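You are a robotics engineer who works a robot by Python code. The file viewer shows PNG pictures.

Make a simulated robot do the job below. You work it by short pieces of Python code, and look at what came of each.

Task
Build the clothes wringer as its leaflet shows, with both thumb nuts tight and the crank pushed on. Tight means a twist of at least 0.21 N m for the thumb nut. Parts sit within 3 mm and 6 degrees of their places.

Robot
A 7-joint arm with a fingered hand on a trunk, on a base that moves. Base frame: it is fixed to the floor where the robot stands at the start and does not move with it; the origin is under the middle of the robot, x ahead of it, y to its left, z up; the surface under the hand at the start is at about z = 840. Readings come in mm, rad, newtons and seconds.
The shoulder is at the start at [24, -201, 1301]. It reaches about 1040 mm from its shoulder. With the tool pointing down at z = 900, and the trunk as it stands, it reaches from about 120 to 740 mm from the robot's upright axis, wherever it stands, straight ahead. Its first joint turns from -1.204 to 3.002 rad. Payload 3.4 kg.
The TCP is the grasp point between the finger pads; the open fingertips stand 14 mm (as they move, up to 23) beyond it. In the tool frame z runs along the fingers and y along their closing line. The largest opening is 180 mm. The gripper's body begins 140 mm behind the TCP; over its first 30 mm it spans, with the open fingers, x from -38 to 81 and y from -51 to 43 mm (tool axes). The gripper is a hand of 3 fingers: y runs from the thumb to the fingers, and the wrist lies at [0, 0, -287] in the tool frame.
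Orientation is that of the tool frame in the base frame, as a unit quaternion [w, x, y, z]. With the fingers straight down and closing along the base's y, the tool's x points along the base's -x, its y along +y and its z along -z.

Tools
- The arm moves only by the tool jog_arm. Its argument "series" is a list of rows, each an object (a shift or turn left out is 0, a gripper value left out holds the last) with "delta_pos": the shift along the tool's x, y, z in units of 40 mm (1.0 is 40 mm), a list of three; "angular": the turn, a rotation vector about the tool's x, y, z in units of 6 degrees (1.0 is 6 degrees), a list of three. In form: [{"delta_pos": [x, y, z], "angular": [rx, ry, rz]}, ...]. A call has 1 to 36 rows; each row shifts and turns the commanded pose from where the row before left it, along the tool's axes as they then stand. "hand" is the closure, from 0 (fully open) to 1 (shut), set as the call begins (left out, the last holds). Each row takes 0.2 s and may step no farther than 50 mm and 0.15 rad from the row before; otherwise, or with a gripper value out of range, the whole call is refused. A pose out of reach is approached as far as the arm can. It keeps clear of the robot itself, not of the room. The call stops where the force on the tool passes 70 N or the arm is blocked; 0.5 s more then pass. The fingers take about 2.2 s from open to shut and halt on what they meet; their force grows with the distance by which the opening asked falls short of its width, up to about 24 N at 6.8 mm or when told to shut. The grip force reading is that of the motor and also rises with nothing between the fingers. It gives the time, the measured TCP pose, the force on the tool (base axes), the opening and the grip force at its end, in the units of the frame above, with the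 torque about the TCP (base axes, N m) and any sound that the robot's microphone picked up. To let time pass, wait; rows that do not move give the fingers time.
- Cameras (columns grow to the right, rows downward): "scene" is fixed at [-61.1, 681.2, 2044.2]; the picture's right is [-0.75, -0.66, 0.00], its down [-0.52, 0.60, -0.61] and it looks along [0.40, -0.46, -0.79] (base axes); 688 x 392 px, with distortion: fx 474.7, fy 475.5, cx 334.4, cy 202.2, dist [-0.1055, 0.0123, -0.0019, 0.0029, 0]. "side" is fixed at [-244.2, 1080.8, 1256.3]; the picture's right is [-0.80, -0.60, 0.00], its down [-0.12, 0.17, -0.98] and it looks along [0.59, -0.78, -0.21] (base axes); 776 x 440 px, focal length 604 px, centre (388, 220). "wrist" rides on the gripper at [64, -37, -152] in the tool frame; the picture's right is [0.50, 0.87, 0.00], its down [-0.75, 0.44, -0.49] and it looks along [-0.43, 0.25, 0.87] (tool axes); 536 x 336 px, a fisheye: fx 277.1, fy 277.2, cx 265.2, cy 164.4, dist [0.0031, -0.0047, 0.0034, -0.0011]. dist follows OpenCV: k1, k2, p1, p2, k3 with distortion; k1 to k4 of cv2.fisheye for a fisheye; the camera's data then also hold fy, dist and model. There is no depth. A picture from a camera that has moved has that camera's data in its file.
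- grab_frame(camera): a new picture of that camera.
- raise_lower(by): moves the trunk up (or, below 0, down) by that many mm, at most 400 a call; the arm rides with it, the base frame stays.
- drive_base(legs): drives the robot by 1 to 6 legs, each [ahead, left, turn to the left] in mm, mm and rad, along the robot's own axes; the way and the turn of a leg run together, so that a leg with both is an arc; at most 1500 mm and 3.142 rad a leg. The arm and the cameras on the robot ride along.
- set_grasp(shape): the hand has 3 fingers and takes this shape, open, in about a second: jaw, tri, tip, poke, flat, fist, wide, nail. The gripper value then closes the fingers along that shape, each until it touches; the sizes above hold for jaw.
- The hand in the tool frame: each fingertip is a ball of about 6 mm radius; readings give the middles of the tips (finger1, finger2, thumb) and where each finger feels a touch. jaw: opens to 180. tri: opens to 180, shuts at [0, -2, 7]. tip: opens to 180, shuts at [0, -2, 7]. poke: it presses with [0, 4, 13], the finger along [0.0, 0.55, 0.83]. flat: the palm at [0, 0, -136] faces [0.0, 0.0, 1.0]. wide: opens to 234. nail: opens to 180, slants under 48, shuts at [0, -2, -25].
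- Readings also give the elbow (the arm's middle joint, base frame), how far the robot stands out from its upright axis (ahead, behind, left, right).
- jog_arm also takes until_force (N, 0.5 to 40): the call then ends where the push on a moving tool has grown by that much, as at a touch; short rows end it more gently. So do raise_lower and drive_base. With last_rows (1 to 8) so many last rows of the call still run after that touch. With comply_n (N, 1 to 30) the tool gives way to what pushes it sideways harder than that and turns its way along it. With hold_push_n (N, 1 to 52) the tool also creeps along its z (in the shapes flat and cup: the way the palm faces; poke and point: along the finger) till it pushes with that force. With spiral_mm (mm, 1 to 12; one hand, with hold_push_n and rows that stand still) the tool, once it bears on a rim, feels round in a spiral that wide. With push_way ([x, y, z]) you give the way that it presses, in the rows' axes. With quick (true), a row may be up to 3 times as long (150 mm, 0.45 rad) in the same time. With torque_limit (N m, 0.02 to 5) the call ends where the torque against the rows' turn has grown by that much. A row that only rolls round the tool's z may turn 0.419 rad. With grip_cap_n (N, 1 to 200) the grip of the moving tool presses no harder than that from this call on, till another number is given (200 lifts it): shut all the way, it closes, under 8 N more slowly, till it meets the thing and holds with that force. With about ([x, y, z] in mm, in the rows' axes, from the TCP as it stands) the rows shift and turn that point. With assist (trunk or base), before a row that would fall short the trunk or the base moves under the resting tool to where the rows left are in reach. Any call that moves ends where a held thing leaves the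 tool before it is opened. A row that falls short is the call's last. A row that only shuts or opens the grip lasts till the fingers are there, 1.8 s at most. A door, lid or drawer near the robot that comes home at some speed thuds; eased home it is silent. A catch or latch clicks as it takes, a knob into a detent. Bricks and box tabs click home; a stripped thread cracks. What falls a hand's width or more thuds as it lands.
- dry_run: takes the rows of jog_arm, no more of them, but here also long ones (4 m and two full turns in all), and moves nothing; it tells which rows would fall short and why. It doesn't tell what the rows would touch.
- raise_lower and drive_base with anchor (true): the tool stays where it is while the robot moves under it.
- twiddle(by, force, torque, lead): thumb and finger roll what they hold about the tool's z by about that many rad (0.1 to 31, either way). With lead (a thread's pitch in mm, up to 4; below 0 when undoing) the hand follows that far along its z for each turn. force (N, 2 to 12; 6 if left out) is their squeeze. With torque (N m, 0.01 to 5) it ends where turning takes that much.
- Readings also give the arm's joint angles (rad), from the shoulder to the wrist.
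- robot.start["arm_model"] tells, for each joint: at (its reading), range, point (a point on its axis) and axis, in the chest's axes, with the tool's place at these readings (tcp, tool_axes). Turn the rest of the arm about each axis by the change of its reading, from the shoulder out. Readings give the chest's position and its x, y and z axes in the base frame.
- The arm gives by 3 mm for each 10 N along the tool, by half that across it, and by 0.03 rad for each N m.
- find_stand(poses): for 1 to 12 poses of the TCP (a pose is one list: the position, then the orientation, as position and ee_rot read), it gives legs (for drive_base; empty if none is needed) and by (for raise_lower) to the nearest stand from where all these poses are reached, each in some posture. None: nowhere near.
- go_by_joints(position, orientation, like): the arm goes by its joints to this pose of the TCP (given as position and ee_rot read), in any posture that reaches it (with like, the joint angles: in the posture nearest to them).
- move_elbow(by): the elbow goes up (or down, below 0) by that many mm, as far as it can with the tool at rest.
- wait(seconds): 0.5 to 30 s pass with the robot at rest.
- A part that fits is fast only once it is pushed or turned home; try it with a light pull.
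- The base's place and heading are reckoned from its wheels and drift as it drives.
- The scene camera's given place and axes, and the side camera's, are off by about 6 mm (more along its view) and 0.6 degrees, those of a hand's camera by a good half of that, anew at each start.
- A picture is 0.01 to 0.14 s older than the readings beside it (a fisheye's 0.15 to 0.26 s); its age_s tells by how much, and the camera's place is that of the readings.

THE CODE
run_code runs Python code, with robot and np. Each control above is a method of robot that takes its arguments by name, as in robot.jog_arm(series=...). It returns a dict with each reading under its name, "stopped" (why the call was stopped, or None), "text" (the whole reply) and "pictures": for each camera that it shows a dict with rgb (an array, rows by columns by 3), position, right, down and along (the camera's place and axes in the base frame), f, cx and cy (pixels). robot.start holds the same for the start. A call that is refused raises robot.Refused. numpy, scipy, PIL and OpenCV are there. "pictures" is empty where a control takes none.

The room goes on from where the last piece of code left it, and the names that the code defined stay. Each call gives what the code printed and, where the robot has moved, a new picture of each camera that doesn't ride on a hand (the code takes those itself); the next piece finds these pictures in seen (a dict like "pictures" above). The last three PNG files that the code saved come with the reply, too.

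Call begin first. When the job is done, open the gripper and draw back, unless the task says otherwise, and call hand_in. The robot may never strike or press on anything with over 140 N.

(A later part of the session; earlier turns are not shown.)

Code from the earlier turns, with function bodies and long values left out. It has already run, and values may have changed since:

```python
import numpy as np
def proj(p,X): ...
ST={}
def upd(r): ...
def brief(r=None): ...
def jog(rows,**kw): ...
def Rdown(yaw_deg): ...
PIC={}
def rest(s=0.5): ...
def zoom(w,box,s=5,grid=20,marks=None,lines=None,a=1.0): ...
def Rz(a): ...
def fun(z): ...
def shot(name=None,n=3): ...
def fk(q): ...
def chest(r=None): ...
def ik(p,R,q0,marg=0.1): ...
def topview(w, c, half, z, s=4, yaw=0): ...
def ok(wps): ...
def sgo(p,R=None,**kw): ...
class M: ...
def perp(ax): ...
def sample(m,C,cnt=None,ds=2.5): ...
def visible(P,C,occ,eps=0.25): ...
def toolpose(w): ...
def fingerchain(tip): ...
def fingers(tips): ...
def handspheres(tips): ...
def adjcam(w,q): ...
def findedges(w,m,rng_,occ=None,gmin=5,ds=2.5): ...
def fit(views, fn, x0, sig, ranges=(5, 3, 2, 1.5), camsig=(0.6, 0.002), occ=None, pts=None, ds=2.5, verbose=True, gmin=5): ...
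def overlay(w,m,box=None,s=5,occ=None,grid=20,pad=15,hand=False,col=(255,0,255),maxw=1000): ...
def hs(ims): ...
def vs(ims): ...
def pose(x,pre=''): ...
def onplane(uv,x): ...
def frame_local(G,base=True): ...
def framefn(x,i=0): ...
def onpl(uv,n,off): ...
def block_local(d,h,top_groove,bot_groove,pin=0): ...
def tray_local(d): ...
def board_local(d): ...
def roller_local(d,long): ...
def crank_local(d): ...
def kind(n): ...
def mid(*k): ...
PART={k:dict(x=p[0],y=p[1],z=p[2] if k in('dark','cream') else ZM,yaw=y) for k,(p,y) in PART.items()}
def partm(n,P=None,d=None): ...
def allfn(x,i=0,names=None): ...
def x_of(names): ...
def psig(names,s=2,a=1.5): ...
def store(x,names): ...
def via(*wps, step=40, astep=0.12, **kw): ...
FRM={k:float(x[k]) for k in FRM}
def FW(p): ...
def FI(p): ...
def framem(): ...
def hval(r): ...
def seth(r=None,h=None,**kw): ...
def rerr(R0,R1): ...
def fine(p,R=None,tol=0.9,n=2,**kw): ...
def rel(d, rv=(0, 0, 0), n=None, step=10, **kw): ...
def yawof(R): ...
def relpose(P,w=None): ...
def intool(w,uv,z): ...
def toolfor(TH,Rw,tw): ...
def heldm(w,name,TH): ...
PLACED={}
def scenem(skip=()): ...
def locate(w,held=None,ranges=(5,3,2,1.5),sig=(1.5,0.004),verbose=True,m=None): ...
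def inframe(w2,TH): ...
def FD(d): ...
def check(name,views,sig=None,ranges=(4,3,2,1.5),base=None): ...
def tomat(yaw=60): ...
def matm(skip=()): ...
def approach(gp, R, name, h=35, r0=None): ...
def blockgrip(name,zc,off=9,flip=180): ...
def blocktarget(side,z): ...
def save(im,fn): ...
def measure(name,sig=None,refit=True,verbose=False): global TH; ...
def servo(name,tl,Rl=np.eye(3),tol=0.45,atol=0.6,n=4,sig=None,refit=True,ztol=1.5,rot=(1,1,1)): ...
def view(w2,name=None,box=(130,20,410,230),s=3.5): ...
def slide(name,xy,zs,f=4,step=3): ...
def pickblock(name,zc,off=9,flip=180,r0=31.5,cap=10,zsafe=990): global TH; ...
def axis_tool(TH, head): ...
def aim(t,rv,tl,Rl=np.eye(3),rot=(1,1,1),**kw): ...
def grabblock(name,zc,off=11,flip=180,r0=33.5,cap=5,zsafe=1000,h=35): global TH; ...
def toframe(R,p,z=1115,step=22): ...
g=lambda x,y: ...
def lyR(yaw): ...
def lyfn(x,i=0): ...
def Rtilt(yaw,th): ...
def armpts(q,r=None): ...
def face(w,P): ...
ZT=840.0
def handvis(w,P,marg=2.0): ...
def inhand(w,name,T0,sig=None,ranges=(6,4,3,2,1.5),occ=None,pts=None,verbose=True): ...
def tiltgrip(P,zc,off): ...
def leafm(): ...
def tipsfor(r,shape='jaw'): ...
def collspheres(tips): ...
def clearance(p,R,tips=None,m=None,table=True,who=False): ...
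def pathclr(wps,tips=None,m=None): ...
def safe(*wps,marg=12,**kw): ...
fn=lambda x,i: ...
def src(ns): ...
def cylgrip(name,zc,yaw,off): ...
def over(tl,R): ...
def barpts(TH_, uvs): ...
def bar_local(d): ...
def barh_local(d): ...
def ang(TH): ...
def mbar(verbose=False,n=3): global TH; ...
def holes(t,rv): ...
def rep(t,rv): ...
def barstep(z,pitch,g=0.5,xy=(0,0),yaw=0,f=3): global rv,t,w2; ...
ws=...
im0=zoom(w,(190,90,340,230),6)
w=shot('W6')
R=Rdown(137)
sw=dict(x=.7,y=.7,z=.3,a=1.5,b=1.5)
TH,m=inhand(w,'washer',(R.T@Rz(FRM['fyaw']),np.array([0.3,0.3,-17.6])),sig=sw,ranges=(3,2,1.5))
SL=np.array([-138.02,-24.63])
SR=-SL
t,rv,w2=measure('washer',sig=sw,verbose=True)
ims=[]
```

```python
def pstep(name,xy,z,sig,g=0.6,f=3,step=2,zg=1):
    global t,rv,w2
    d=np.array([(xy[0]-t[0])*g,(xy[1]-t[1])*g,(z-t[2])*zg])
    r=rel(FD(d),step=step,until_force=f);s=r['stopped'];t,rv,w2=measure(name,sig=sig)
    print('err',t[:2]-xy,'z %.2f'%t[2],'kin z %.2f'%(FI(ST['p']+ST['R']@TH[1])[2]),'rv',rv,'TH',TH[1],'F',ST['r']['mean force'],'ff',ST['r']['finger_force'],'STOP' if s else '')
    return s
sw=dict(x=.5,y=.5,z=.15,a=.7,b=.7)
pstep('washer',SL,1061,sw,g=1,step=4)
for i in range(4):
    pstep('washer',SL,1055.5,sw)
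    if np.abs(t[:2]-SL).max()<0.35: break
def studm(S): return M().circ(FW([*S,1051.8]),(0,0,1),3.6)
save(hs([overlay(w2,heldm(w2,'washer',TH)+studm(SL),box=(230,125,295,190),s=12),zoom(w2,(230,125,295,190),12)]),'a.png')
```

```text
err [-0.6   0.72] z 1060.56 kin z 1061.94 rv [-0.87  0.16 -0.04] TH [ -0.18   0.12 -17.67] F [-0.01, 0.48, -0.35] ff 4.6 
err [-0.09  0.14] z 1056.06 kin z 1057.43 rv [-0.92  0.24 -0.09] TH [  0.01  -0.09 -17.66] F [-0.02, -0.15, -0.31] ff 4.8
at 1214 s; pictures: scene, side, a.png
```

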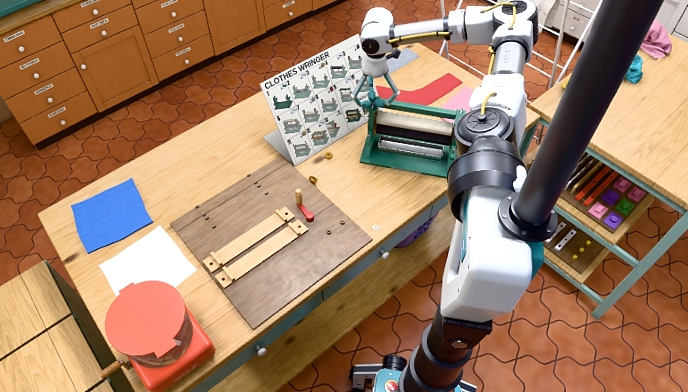

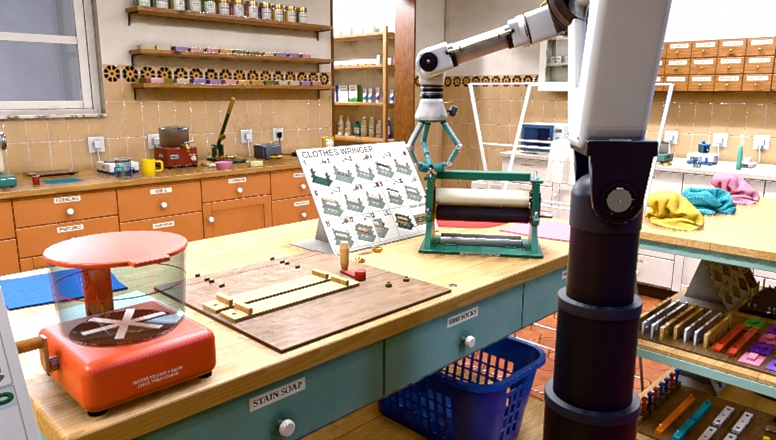

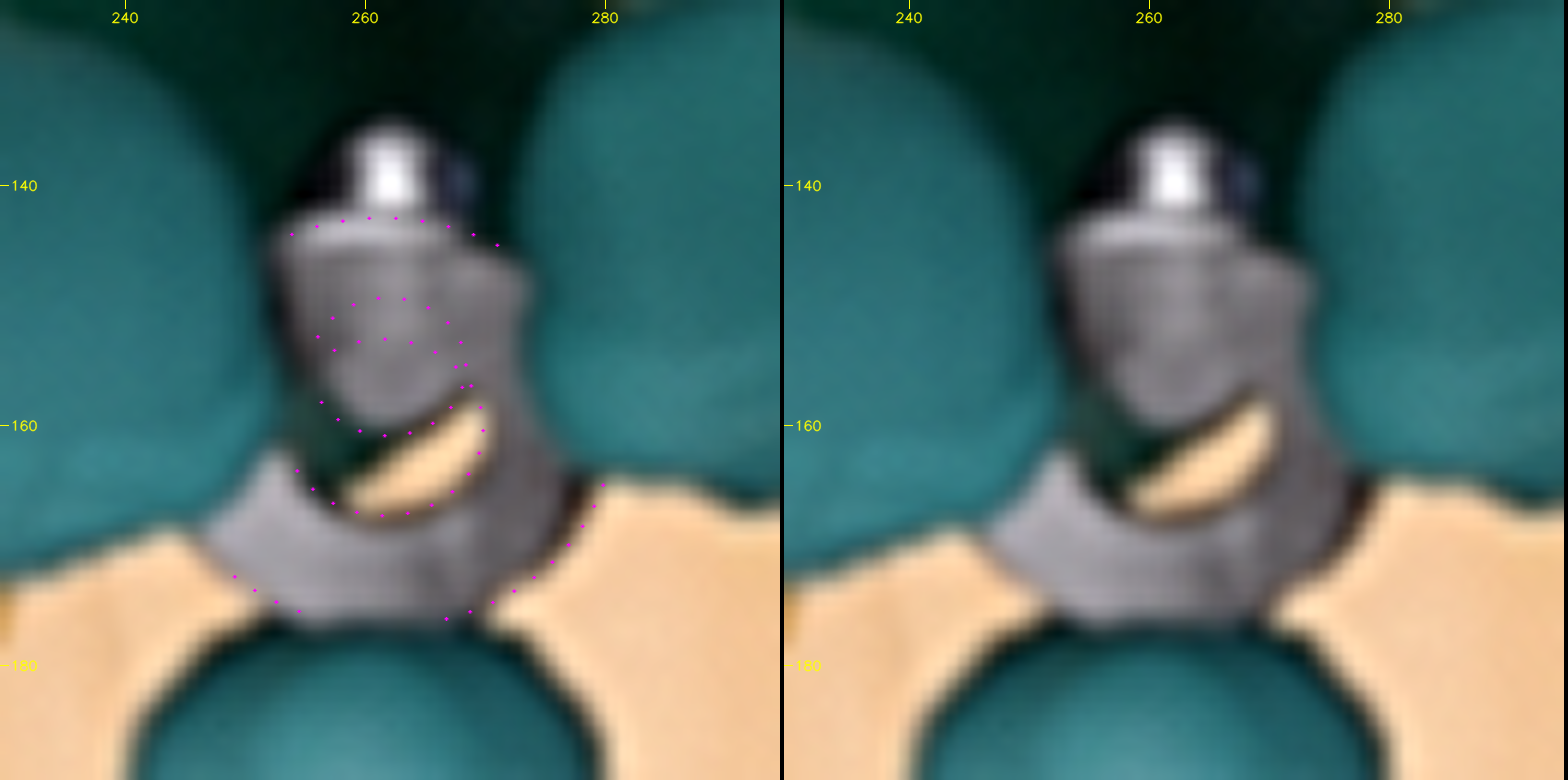

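```python
ims=[]
for z in(1054,1052.7,1051.3,1050):
    s=pstep('washer',SL,z,sw,g=0.5,f=2.5,step=1.5);ims.append(overlay(w2,heldm(w2,'washer',TH)+studm(SL),box=(240,135,285,185),s=10))
    if s or ST['r']['mean force'][2]>0.9: break
save(hs(ims),'a.png')
```

```text
err [-0.19 -0.99] z 1055.35 kin z 1054.74 rv [-0.5   0.3  -0.18] TH [ -0.18  -0.14 -17.67] F [0.09, -0.09, -0.21] ff 4.9 
err [0.03 0.18] z 1052.04 kin z 1053.54 rv [-0.89  0.18 -0.08] TH [ -0.25   0.04 -17.67] F [0.12, 0.14, -0.26] ff 5.0 
err [ 0.06 -0.64] z 1052.35 kin z 1051.73 rv [-0.5   0.32 -0.18] TH [  0.06  -0.07 -17.66] F [-0.16, -0.03, -0.08] ff 4.8 
err [-0.84  0.4 ] z 1050.35 kin z 1051.95 rv [-0.91  0.2  -0.11] TH [ -0.22   0.27 -17.68] F [-0.91, 0.18, -0.55] ff 5.0 STOP
at 1220 s; pictures: scene, side, a.png
```

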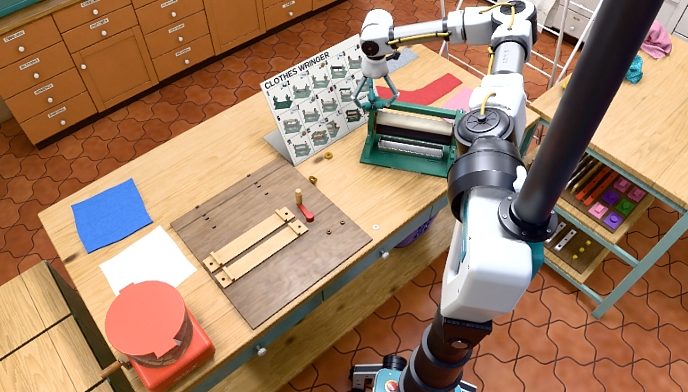

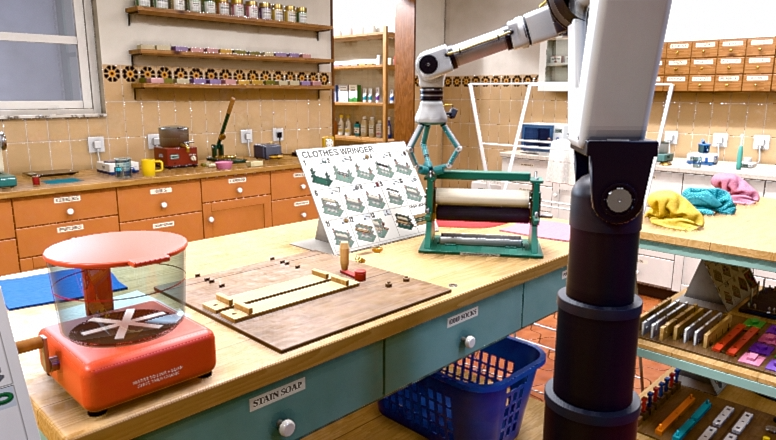

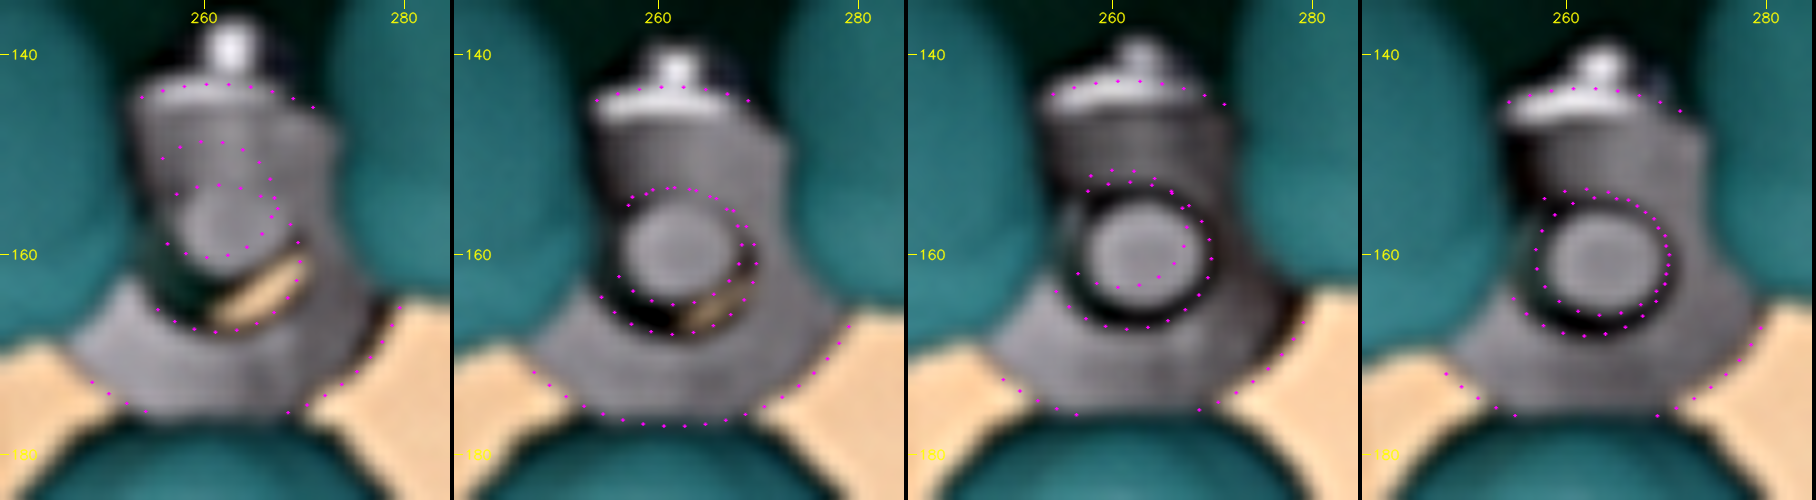

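```python
ims=[]
for z in(1048,1045,1042,1039,1037.3):
    s=pstep('washer',SL,z,sw,g=0.4,f=3.5,step=1.5);ims.append(zoom(w2,(240,135,285,185),8))
    if s or ST['r']['mean force'][2]>1.2: break
save(hs(ims),'a.png');print(ST['r'].get('touch'))
```

```text
err [-0.05  0.52] z 1047.90 kin z 1050.35 rv [-0.96  0.2  -0.08] TH [ -0.22   0.13 -17.68] F [-0.37, 1.34, 0.36] ff 3.6 
err [ 0.63 -0.38] z 1044.68 kin z 1045.87 rv [-1.09  0.15 -0.09] TH [ -0.32   0.44 -17.69] F [0.33, 0.4, 0.13] ff 3.8 
err [ 0.3  -0.18] z 1042.58 kin z 1044.17 rv [-1.09  0.15 -0.13] TH [ -0.25   0.41 -17.7 ] F [0.39, 1.43, 0.68] ff 3.6 
err [ 0.47 -0.31] z 1039.14 kin z 1039.77 rv [-1.23  0.27 -0.06] TH [ -0.26   0.3  -17.7 ] F [0.36, 0.72, 0.02] ff 3.6 
err [ 1.22 -1.  ] z 1038.64 kin z 1038.77 rv [-0.77  0.46 -0.22] TH [ -0.5   0.  -17.7] F [0.18, 1.28, 0.38] ff 2.9 
[[7.5, 6.6, -19.3], [-7.6, 5.8, -19.2], None]
at 1228 s; pictures: scene, side, a.png
```

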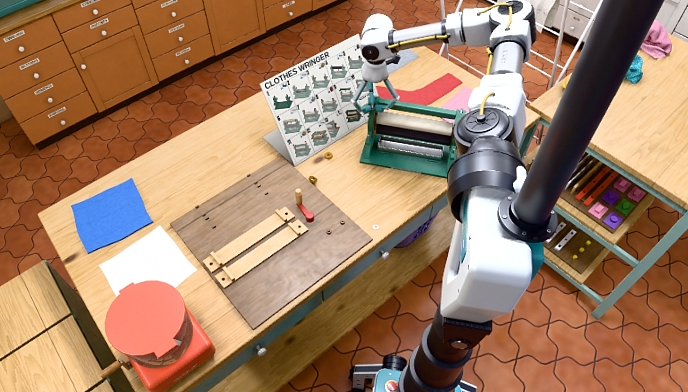

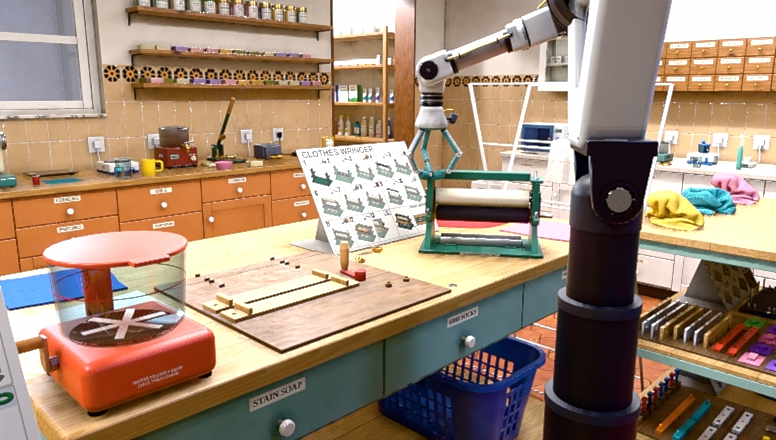

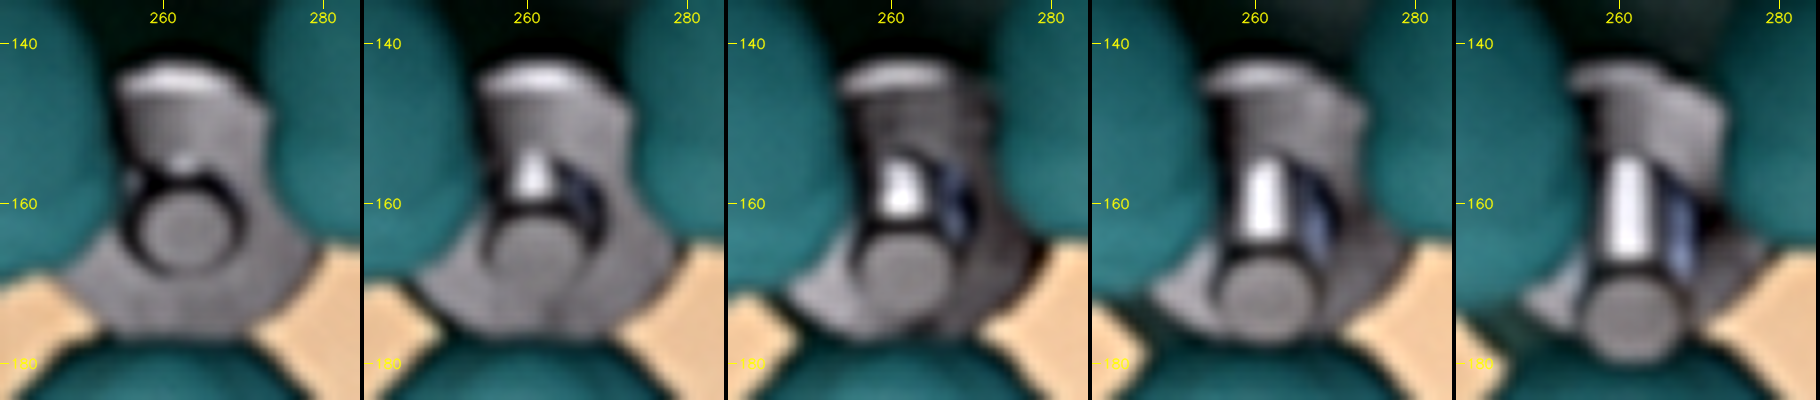

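```python
seth(h=0.85);brief()
rel([0,0,35],step=8,until_force=5);rest();w=shot('W7');w2=locate(w)
PLACED['washer1']=(np.eye(3),np.array([*SL,1036.0]))
x,ws_,m,o=check('washer1',[w],sig=dict(x=1,y=1,z=2,a=2,b=2))
im0=overlay(ws_[0],m,box=(220,90,310,180),s=9,occ=o)
seth(h=0.825)
P=PART['washer2'];R=Rdown(82)
via((ST['p']+[0,0,15],None),([570,-140,1050],Rdown(110)),([480,-60,910],Rdown(90)),([P['x'],P['y'],850],R),step=30);rest()
w=shot('W1');x,_=fit([w],lambda x,i:partm('washer2',x),P,dict(x=2,y=2),camsig=None,ds=1,ranges=(4,3,2,1.5));PART['washer2']=x
save(hs([im0,overlay(w,partm('washer2'),box=(170,60,370,240),s=4.5)]),'a.png')
```

```text
t=1229.3 p=[621.0, -265.8, 1020.4] z=[ 0.  0. -1.] y=[-0.73  0.68  0.  ] F=[0.9, 0.3, 0.0] T=[-0.05, -0.01, 0.04] w=27.2 ff=0.1 {'mean force': [-0.19, 0.16, -0.15]}
fit  | n=640 med=0.31
fit x=-137.90(0.40) y=-25.33(0.43) z=1034.72(1.28) a=0.71(1.77) b=-1.25(1.69) | n=54 med=0.38
fit x=402.33(0.10) y=-24.66(0.10) | n=120 med=0.43
at 1239 s; pictures: scene, side, a.png
```

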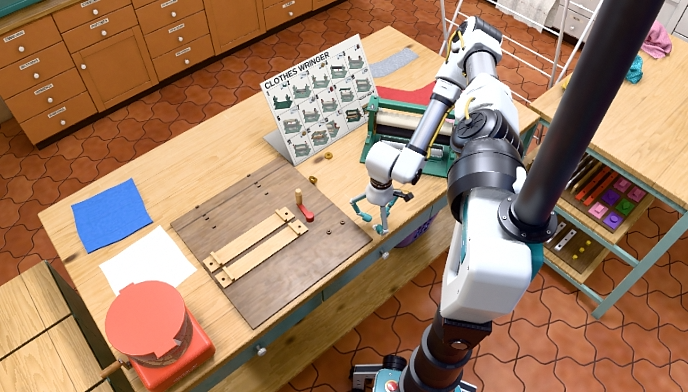

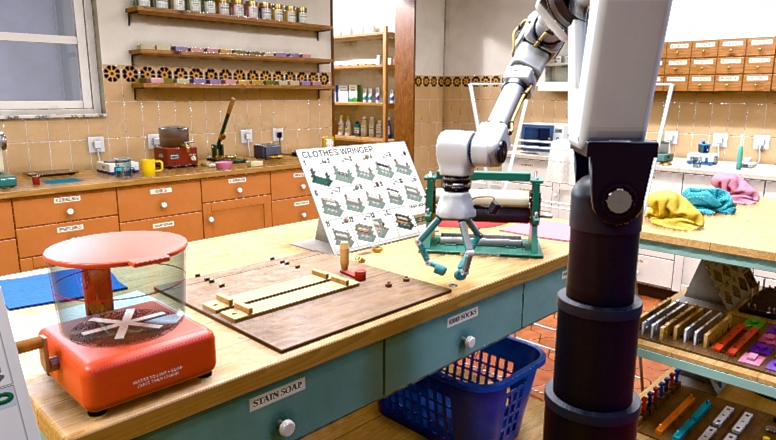

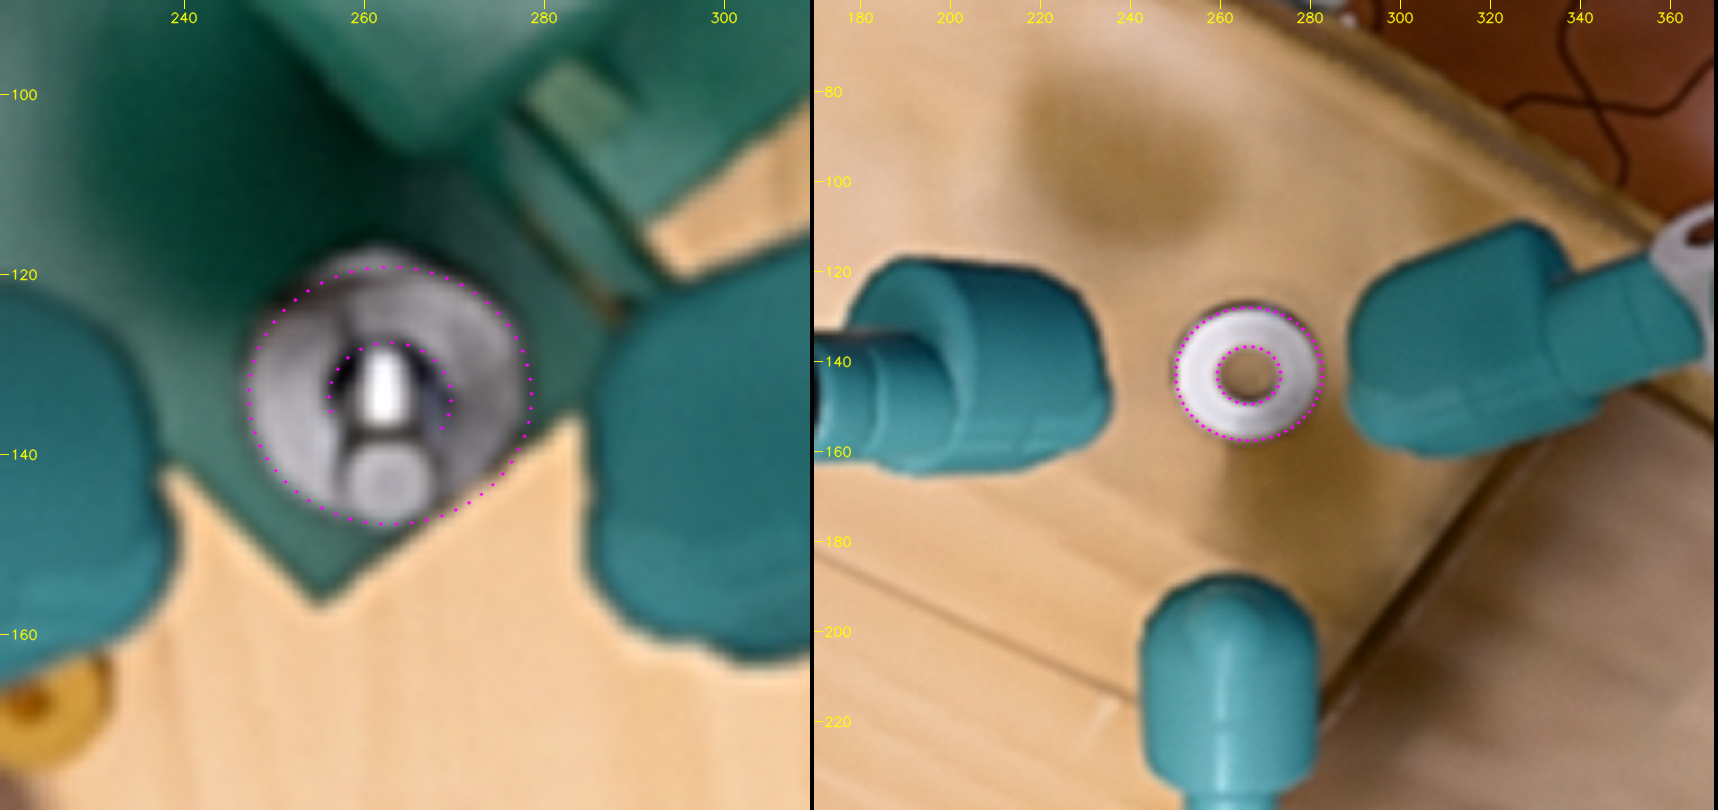

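```python
P=PART['washer2']
r=rel(np.array([P['x'],P['y'],833])-ST['p'],rerr(ST['R'],R),step=8,until_force=3);rest();brief()
w=shot('W2');T0=relpose(P,w);T1,m=inhand(w,'washer',T0,sig=dict(x=2,y=2,z=1),ranges=(3,2,1.5));print(T0[1],T1[1])
r=rel(ST['R']@[T1[1][0],T1[1][1],0]+[0,0,-6],step=3,until_force=3)
r=jog([{}]*14,hold_push_n=3);brief();print(r['fingertips'],r.get('touch'))
w=shot('W3');im0=zoom(w,(200,100,330,220),5)
r=jog([{}]*12,hand=1.0,grip_cap_n=5,hold_push_n=3);brief();print(r['fingertips'],r.get('touch'))
w=shot('W4');im1=zoom(w,(200,100,330,220),5)
r=rel([0,0,8],step=8);rest(3);brief();print(ST['r']['fingertips'],ST['r'].get('touch'))
w=shot('W5');save(hs([im0,im1,zoom(w,(200,100,330,220),5)]),'a.png')
```

```text
t=1241.0 p=[401.3, -24.2, 833.3] z=[-0.  0. -1.] y=[0.14 0.99 0.  ] F=[-0.8, -0.1, 0.3] T=[-0.01, -0.01, 0.03] w=31.3 ff=0.0 {'mean force': [-0.56, -0.07, 0.08]}
fit x=-1.86(0.37) y=0.79(0.19) z=0.58(0.79) | n=80 med=0.30
[ 0.09 -0.35 -7.47] [-1.77  0.44 -6.9 ]
t=1245.5 p=[403.0, -25.4, 821.4] z=[-0.  0. -1.] y=[0.14 0.99 0.  ] F=[0.7, 0.1, 3.7] T=[-0.08, 0.01, 0.01] w=31.2 ff=0.1 {'mean force': [0.23, -0.14, 2.15], 'touch': [None, None, [-1.2, -21.0, -18.0]], "joints allow a turn about the tool's z of": [2.618, -3.316]}
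[[19.4, 11.1, -24.7], [-19.3, 11.4, -24.7], [-0.1, -21.6, -25.7]] [None, None, [-1.2, -21.0, -18.0]]
t=1249.4 p=[402.8, -25.4, 821.0] z=[-0.    0.01 -1.  ] y=[0.15 0.99 0.01] F=[0.7, -0.2, 2.5] T=[-0.04, -0.04, -0.01] w=15.0 ff=4.2 {'mean force': [0.18, 0.54, 2.61], 'touch': [[7.3, 5.7, -19.9], [-8.0, 5.8, -20.2], [-0.3, -10.9, -19.7]], "joints allow a turn about the tool's z of": [2.618, -3.316]}
[[12.5, 7.1, -25.0], [-12.0, 6.1, -25.4], [-0.3, -11.9, -26.4]] [[7.3, 5.7, -19.9], [-8.0, 5.8, -20.2], [-0.3, -10.9, -19.7]]
t=1253.6 p=[403.1, -24.4, 829.2] z=[-0.    0.01 -1.  ] y=[0.15 0.99 0.01] F=[0.1, -1.0, -0.4] T=[0.01, 0.01, 0.01] w=14.1 ff=5.3 {'mean force': [-0.07, 0.07, -0.09], 'touch': [[6.5, 6.2, -19.3], [-8.0, 5.7, -19.0], [0.3, -10.9, -18.8]]}
[[12.9, 6.2, -25.7], [-12.0, 6.1, -25.4], [0.5, -13.4, -25.7]] [[6.5, 6.2, -19.3], [-8.0, 5.7, -19.0], [0.3, -10.9, -18.8]]
at 1254 s; pictures: scene, side, a.png
```

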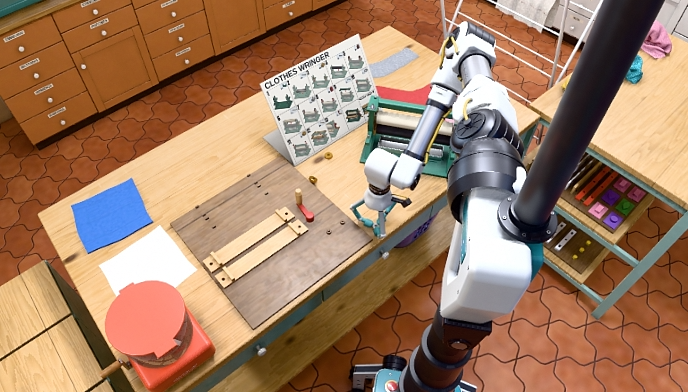

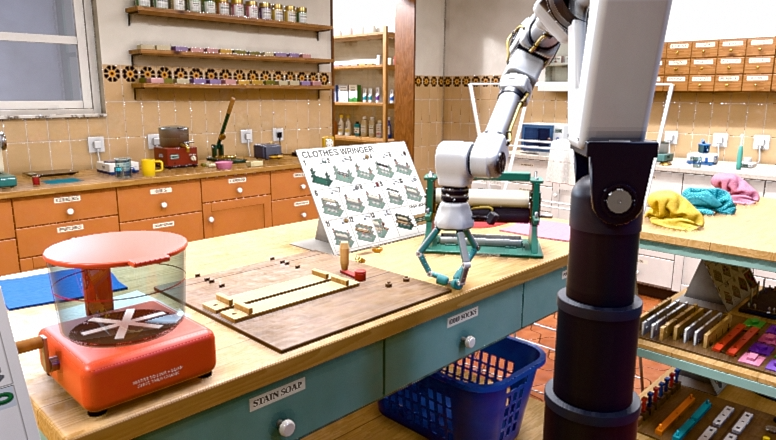

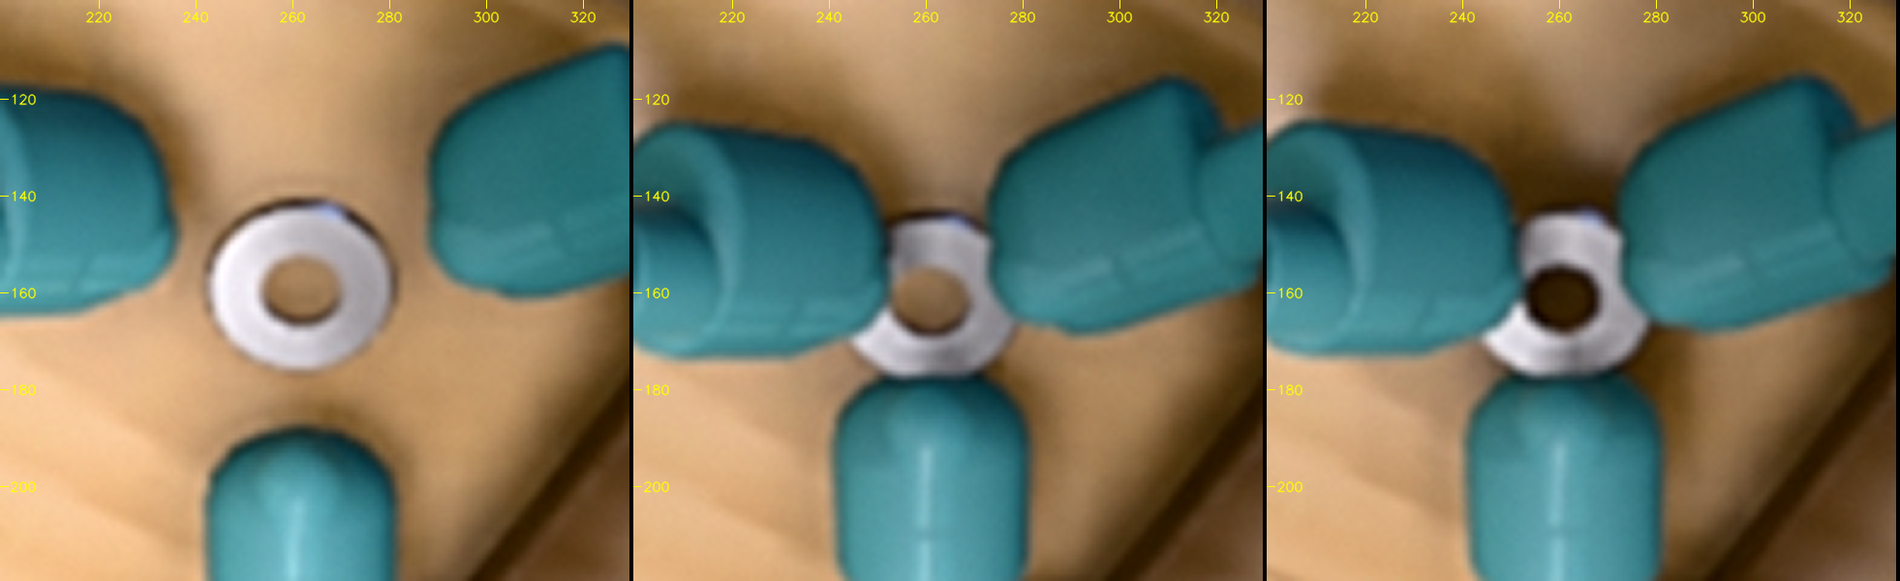

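```python
R=Rdown(77)
TH,m=inhand(w,'washer',(R.T@Rz(FRM['fyaw']),np.array([-0.4,-0.1,-17.7])),sig=sw,ranges=(3,2,1.5));print(TH[1])
via((ST['p']+[10,-5,30],None),([490,-120,950],R),([500,-200,1065],R),(over([*SR,1083],R),R),step=16,astep=0.05)
rest();brief();t,rv,w2=measure('washer',sig=sw,verbose=True);print(t,rv,TH[1])
pstep('washer',SR,1062,sw,g=1,step=4)
for i in range(4):
    pstep('washer',SR,1055.5,sw)
    if np.abs(t[:2]-SR).max()<0.4: break
save(hs([overlay(w2,heldm(w2,'washer',TH)+studm(SR),box=(230,125,295,190),s=12),view(w2,'washer',box=(170,60,370,240),s=4.3)]),'a.png')
```

```text
fit x=-0.37(0.13) y=-0.23(0.14) z=-0.00(0.15) a=0.11(0.68) b=0.13(0.65) | n=39 med=0.16
[ -0.77  -0.33 -17.7 ]
t=1263.9 p=[395.6, -433.8, 1065.6] z=[-0. -0. -1.] y=[ 0.22  0.97 -0.  ] F=[-0.2, -0.1, -0.3] T=[0.02, 0.02, 0.01] w=14.7 ff=4.9 {'mean force': [-0.13, 0.04, -0.22], 'touch': [[6.9, 5.4, -19.4], [-7.9, 6.1, -18.5], [0.4, -10.9, -19.3]]}
fit x=-0.20(0.14) y=-0.27(0.17) z=-0.00(0.15) a=-0.03(0.69) b=-0.03(0.66) | n=37 med=0.27
fit  | n=1586 med=0.31
[ 138.71   24.41 1080.81] [ 0.19  0.16 -0.  ] [ -0.97  -0.61 -17.7 ]
err [-0.18  0.36] z 1062.48 kin z 1064.17 rv [ 0.16  0.18 -0.02] TH [ -0.95  -0.66 -17.7 ] F [0.0, -0.02, -0.13] ff 5.3 
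err [-0.56 -0.52] z 1055.60 kin z 1057.87 rv [ 0.16  0.08 -0.03] TH [ -0.95  -0.75 -17.69] F [0.05, 0.54, -0.1] ff 4.9 
err [0.35 0.05] z 1055.37 kin z 1058.06 rv [ 0.21 -0.04 -0.03] TH [ -0.89  -0.84 -17.69] F [0.26, 0.14, -0.44] ff 4.6
at 1269 s; pictures: scene, side, a.png
```

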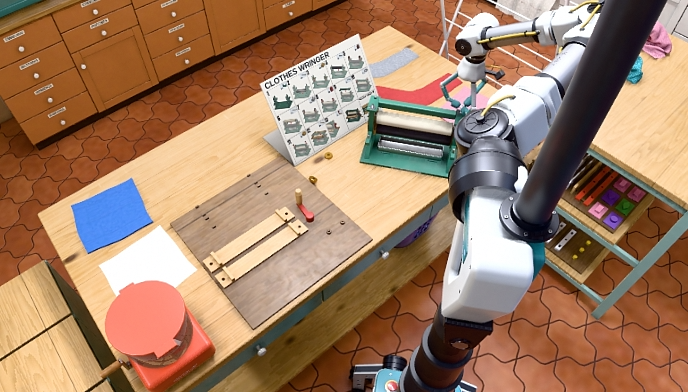

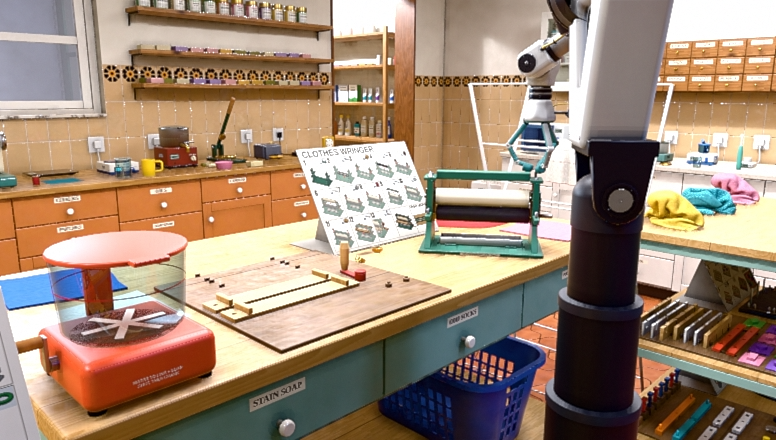

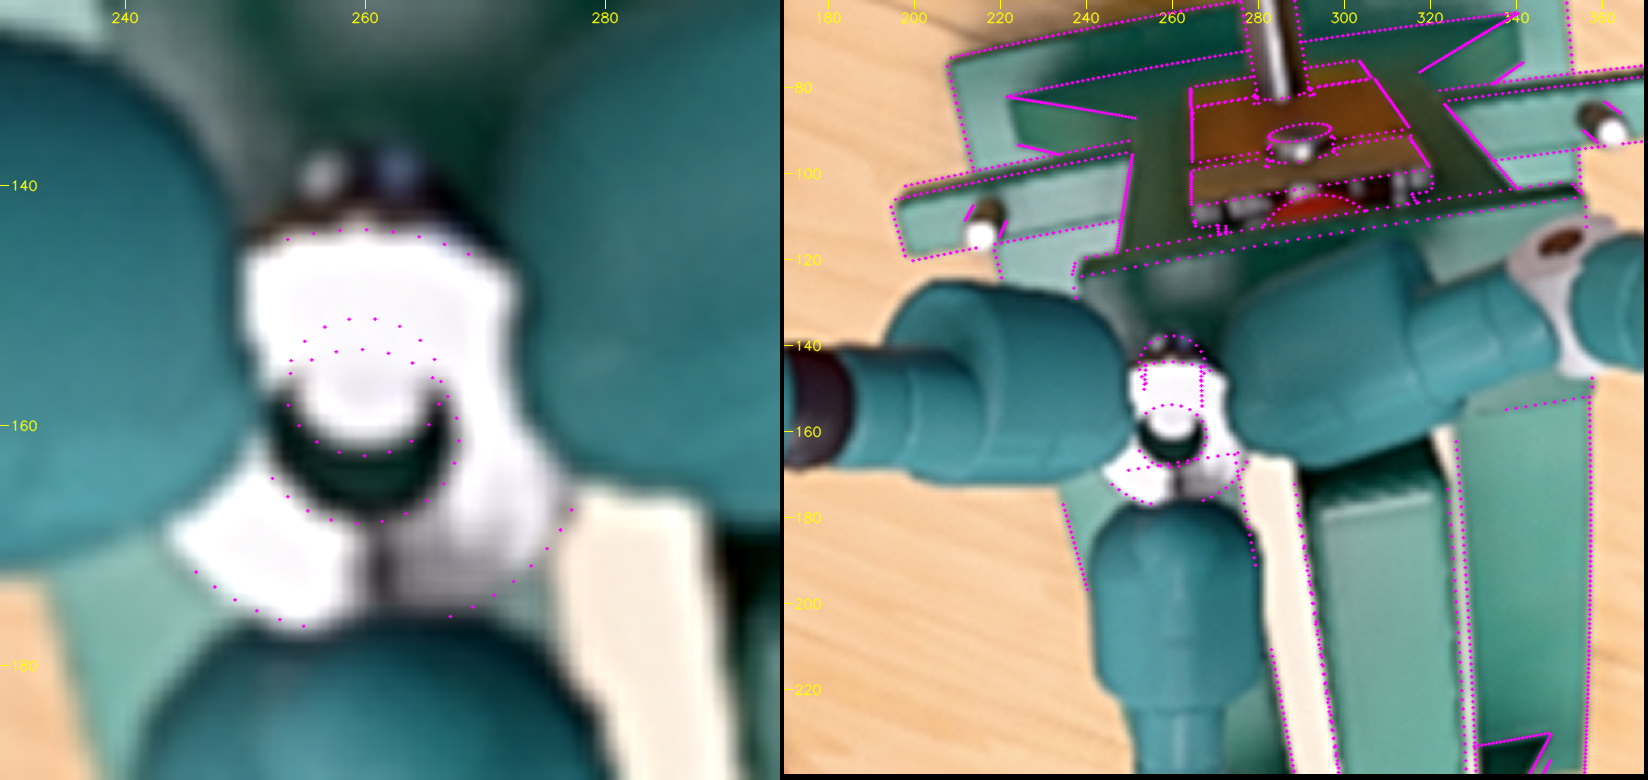

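```python
ims=[]
for z in(1053.7,1052.3,1051,1049.5):
    s=pstep('washer',SR,z,sw,g=0.5,f=3,step=1.5);ims.append(overlay(w2,heldm(w2,'washer',TH)+studm(SR),box=(240,135,285,185),s=10))
    if s or ST['r']['mean force'][2]>0.9: break
save(hs(ims),'a.png')
```

```text
err [0.3  0.44] z 1054.12 kin z 1055.46 rv [ 0.24 -0.19 -0.02] TH [ -1.    -0.92 -17.68] F [-0.38, 0.01, -0.06] ff 3.5 
err [0.24 0.15] z 1052.56 kin z 1052.95 rv [ 0.22 -0.31 -0.03] TH [ -0.97  -0.88 -17.68] F [0.11, -0.1, 0.09] ff 4.0 
err [-0.88  0.21] z 1051.00 kin z 1052.15 rv [ 0.24 -0.38 -0.02] TH [ -0.98  -0.92 -17.67] F [-0.06, 0.35, -0.3] ff 3.5 
err [ 0.27 -0.22] z 1049.92 kin z 1051.35 rv [ 0.33 -0.26 -0.03] TH [ -0.93  -1.03 -17.67] F [0.05, -0.3, 0.71] ff 3.6
at 1274 s; pictures: scene, side, a.png
```

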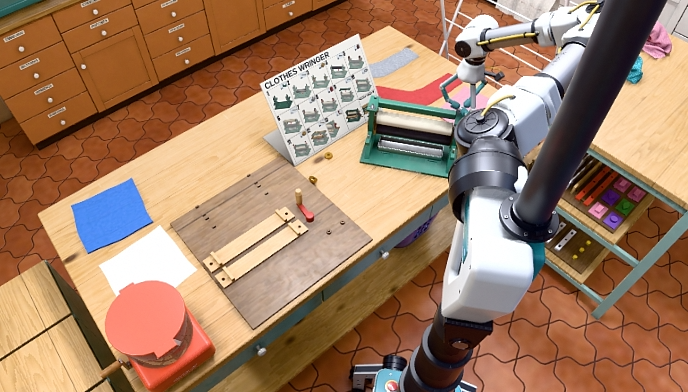

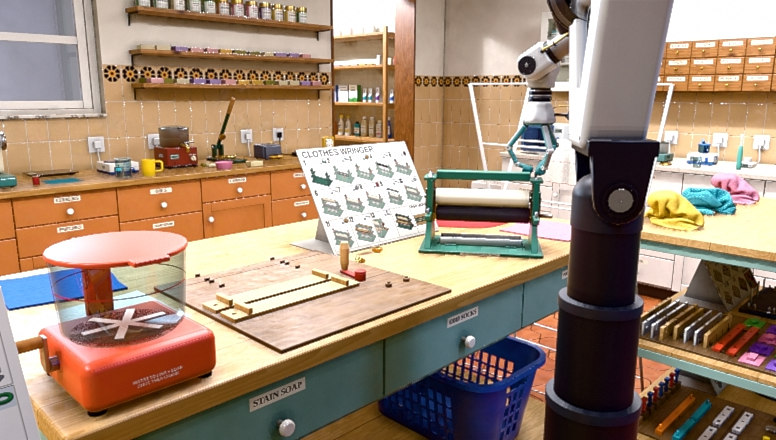

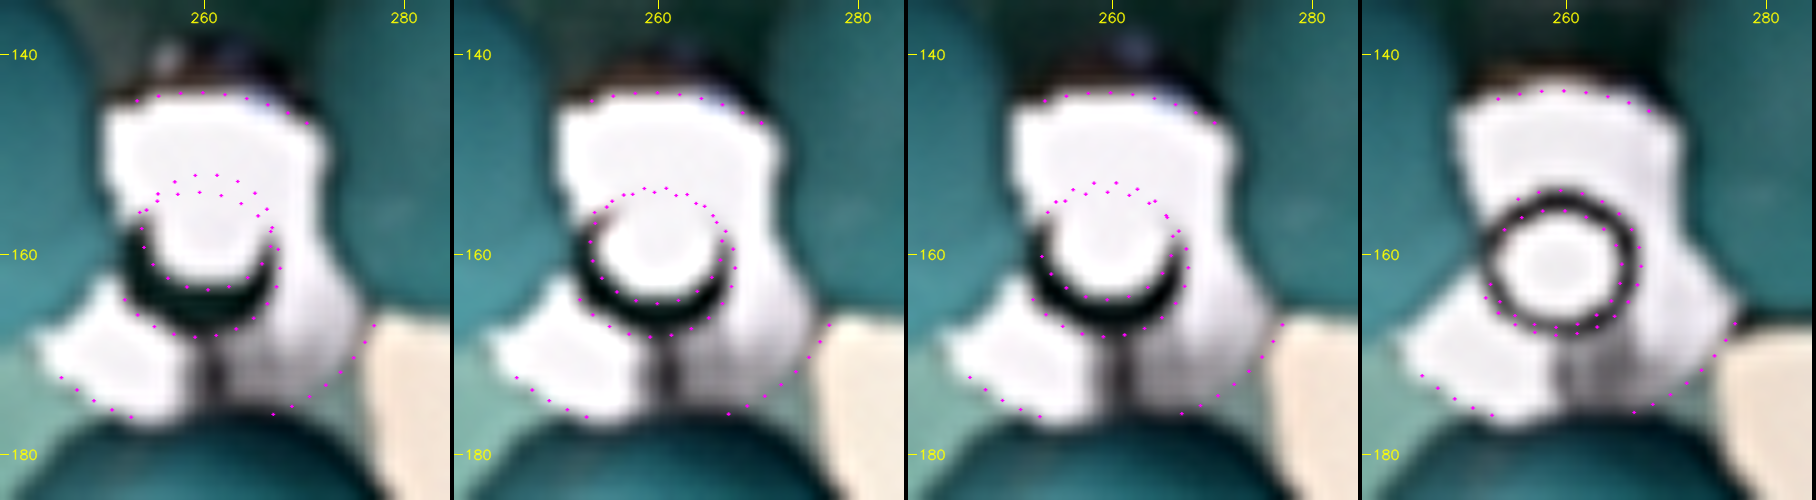

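```python
ims=[]
for z in(1047.5,1044.5,1041.5,1039):
    s=pstep('washer',SR,z,sw,g=0.4,f=3.5,step=1.5);ims.append(zoom(w2,(240,135,285,185),8))
    if s or ST['r']['mean force'][2]>1.5: break
if t[2]<1045:
    seth(h=0.85);brief()
    rel([0,0,35],step=8,until_force=5);rest();w=shot('W8')
    PLACED['washer2']=(np.eye(3),np.array([*SR,1035.8]))
    x,ws_,m,o=check('washer2',[w],sig=dict(x=1,y=1,z=2,a=2,b=2))
    ims.append(overlay(ws_[0],m,box=(235,105,290,160),s=7.3,occ=o))
save(hs(ims),'a.png')
```

```text
err [0.21 0.14] z 1046.88 kin z 1048.34 rv [ 0.32 -0.33 -0.03] TH [ -0.91  -1.17 -17.67] F [0.47, 0.36, -0.09] ff 3.1 
err [ 0.01 -0.44] z 1044.49 kin z 1046.45 rv [ 0.36 -0.26 -0.03] TH [ -0.95  -1.15 -17.67] F [0.85, -0.44, 0.32] ff 3.1 
err [-0.25 -0.48] z 1042.01 kin z 1042.86 rv [ 0.39 -0.18 -0.04] TH [ -1.01  -0.66 -17.69] F [-0.15, -0.1, -0.11] ff 4.1 
err [0.27 0.03] z 1039.39 kin z 1040.77 rv [ 0.47 -0.06 -0.03] TH [ -1.01  -0.51 -17.7 ] F [0.47, 0.55, -0.36] ff 2.7 
t=1280.9 p=[395.7, -434.7, 1023.4] z=[-0. -0. -1.] y=[ 0.22  0.97 -0.  ] F=[-0.7, -0.2, 0.4] T=[0.0, -0.01, -0.04] w=26.5 ff=0.0 {'mean force': [0.23, 0.06, 0.21]}
fit x=137.65(0.52) y=24.61(0.18) z=1034.38(1.25) a=-0.02(1.75) b=-0.71(1.58) | n=54 med=0.19
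at 1284 s; pictures: scene, side, a.png
```

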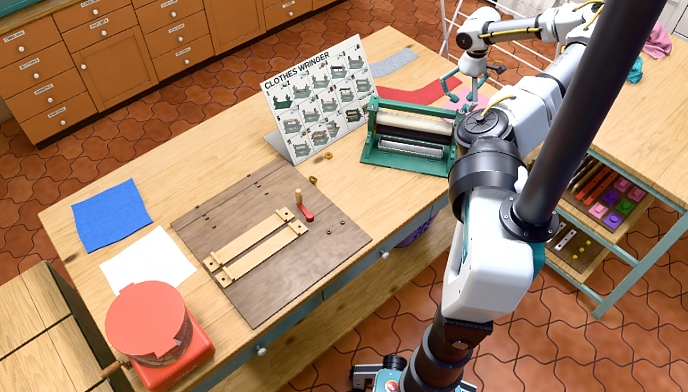

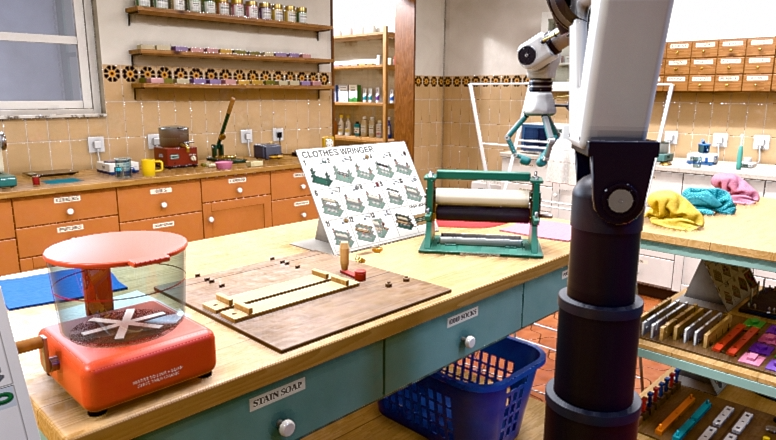

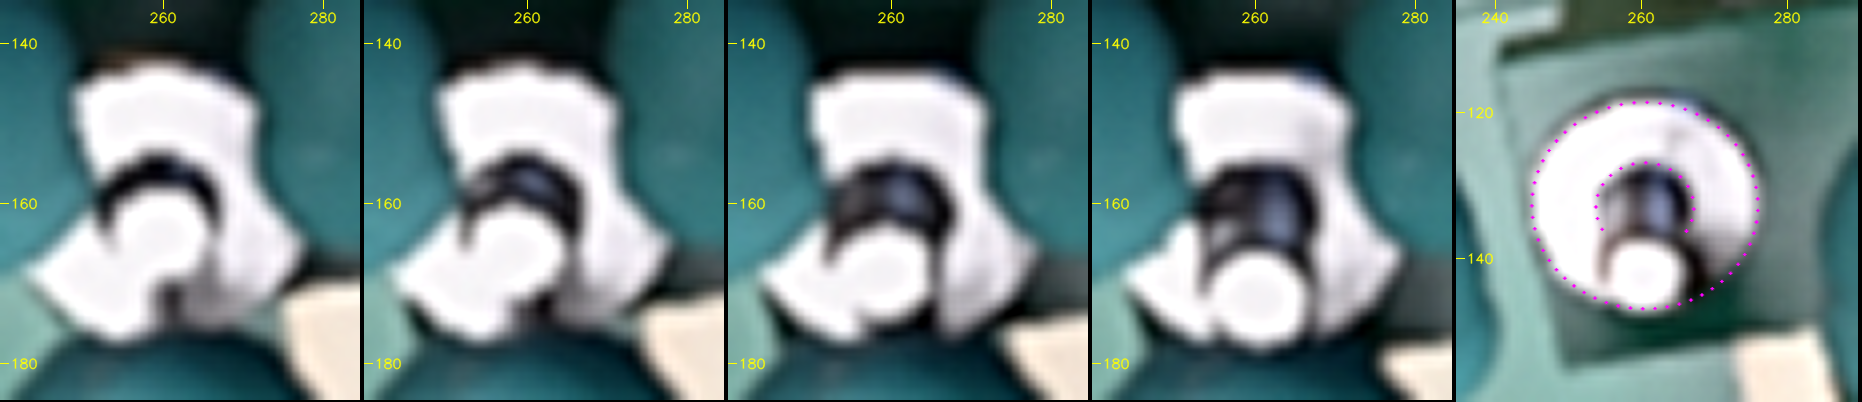

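```python
via((ST['p']+[0,0,40],None),([540,-170,1110],Rdown(100)),([600,-100,1050],Rdown(112)))
upd(robot.set_grasp(shape='tip'));seth(29);print(ST['r']['fingertips'])
P=PART['nut1'];R=Rdown(112.3);gp=np.array([P['x'],P['y'],ZT+8.5+7]);print(clearance(gp,R,who=True))
safe(([680,-140,950],R),(gp+[0,0,30],R),marg=10,step=30);rest()
w=shot('N4');x,_=fit([w],lambda x,i:partm('nut1',x),P,dict(x=2,y=2),camsig=None,ds=1,ranges=(4,3,2,1.5));PART['nut1']=x
save(hs([overlay(w,partm('nut1'),box=(225,85,305,165),s=10),zoom(w,(225,85,305,165),10)]),'a.png')
save(hs([zoom(PIC['cell10c'] if 'cell10c' in PIC else PIC['cell10'],(170,60,370,260),4.5),zoom(PIC['cell9'],(170,60,370,260),4.5)]),'b.png')
```

```text
[[26.3, 15.2, 8.1], [-25.1, 14.3, 7.5], [0.3, -28.3, 6.7]]
(np.float64(9.018109137645459), (87, [-28.0, 16.0, 3.0], [729.0, -125.0, 852.0]))
fit x=710.39(0.08) y=-147.76(0.09) | n=220 med=0.40
at 1295 s; pictures: scene, side, a.png, b.png
```

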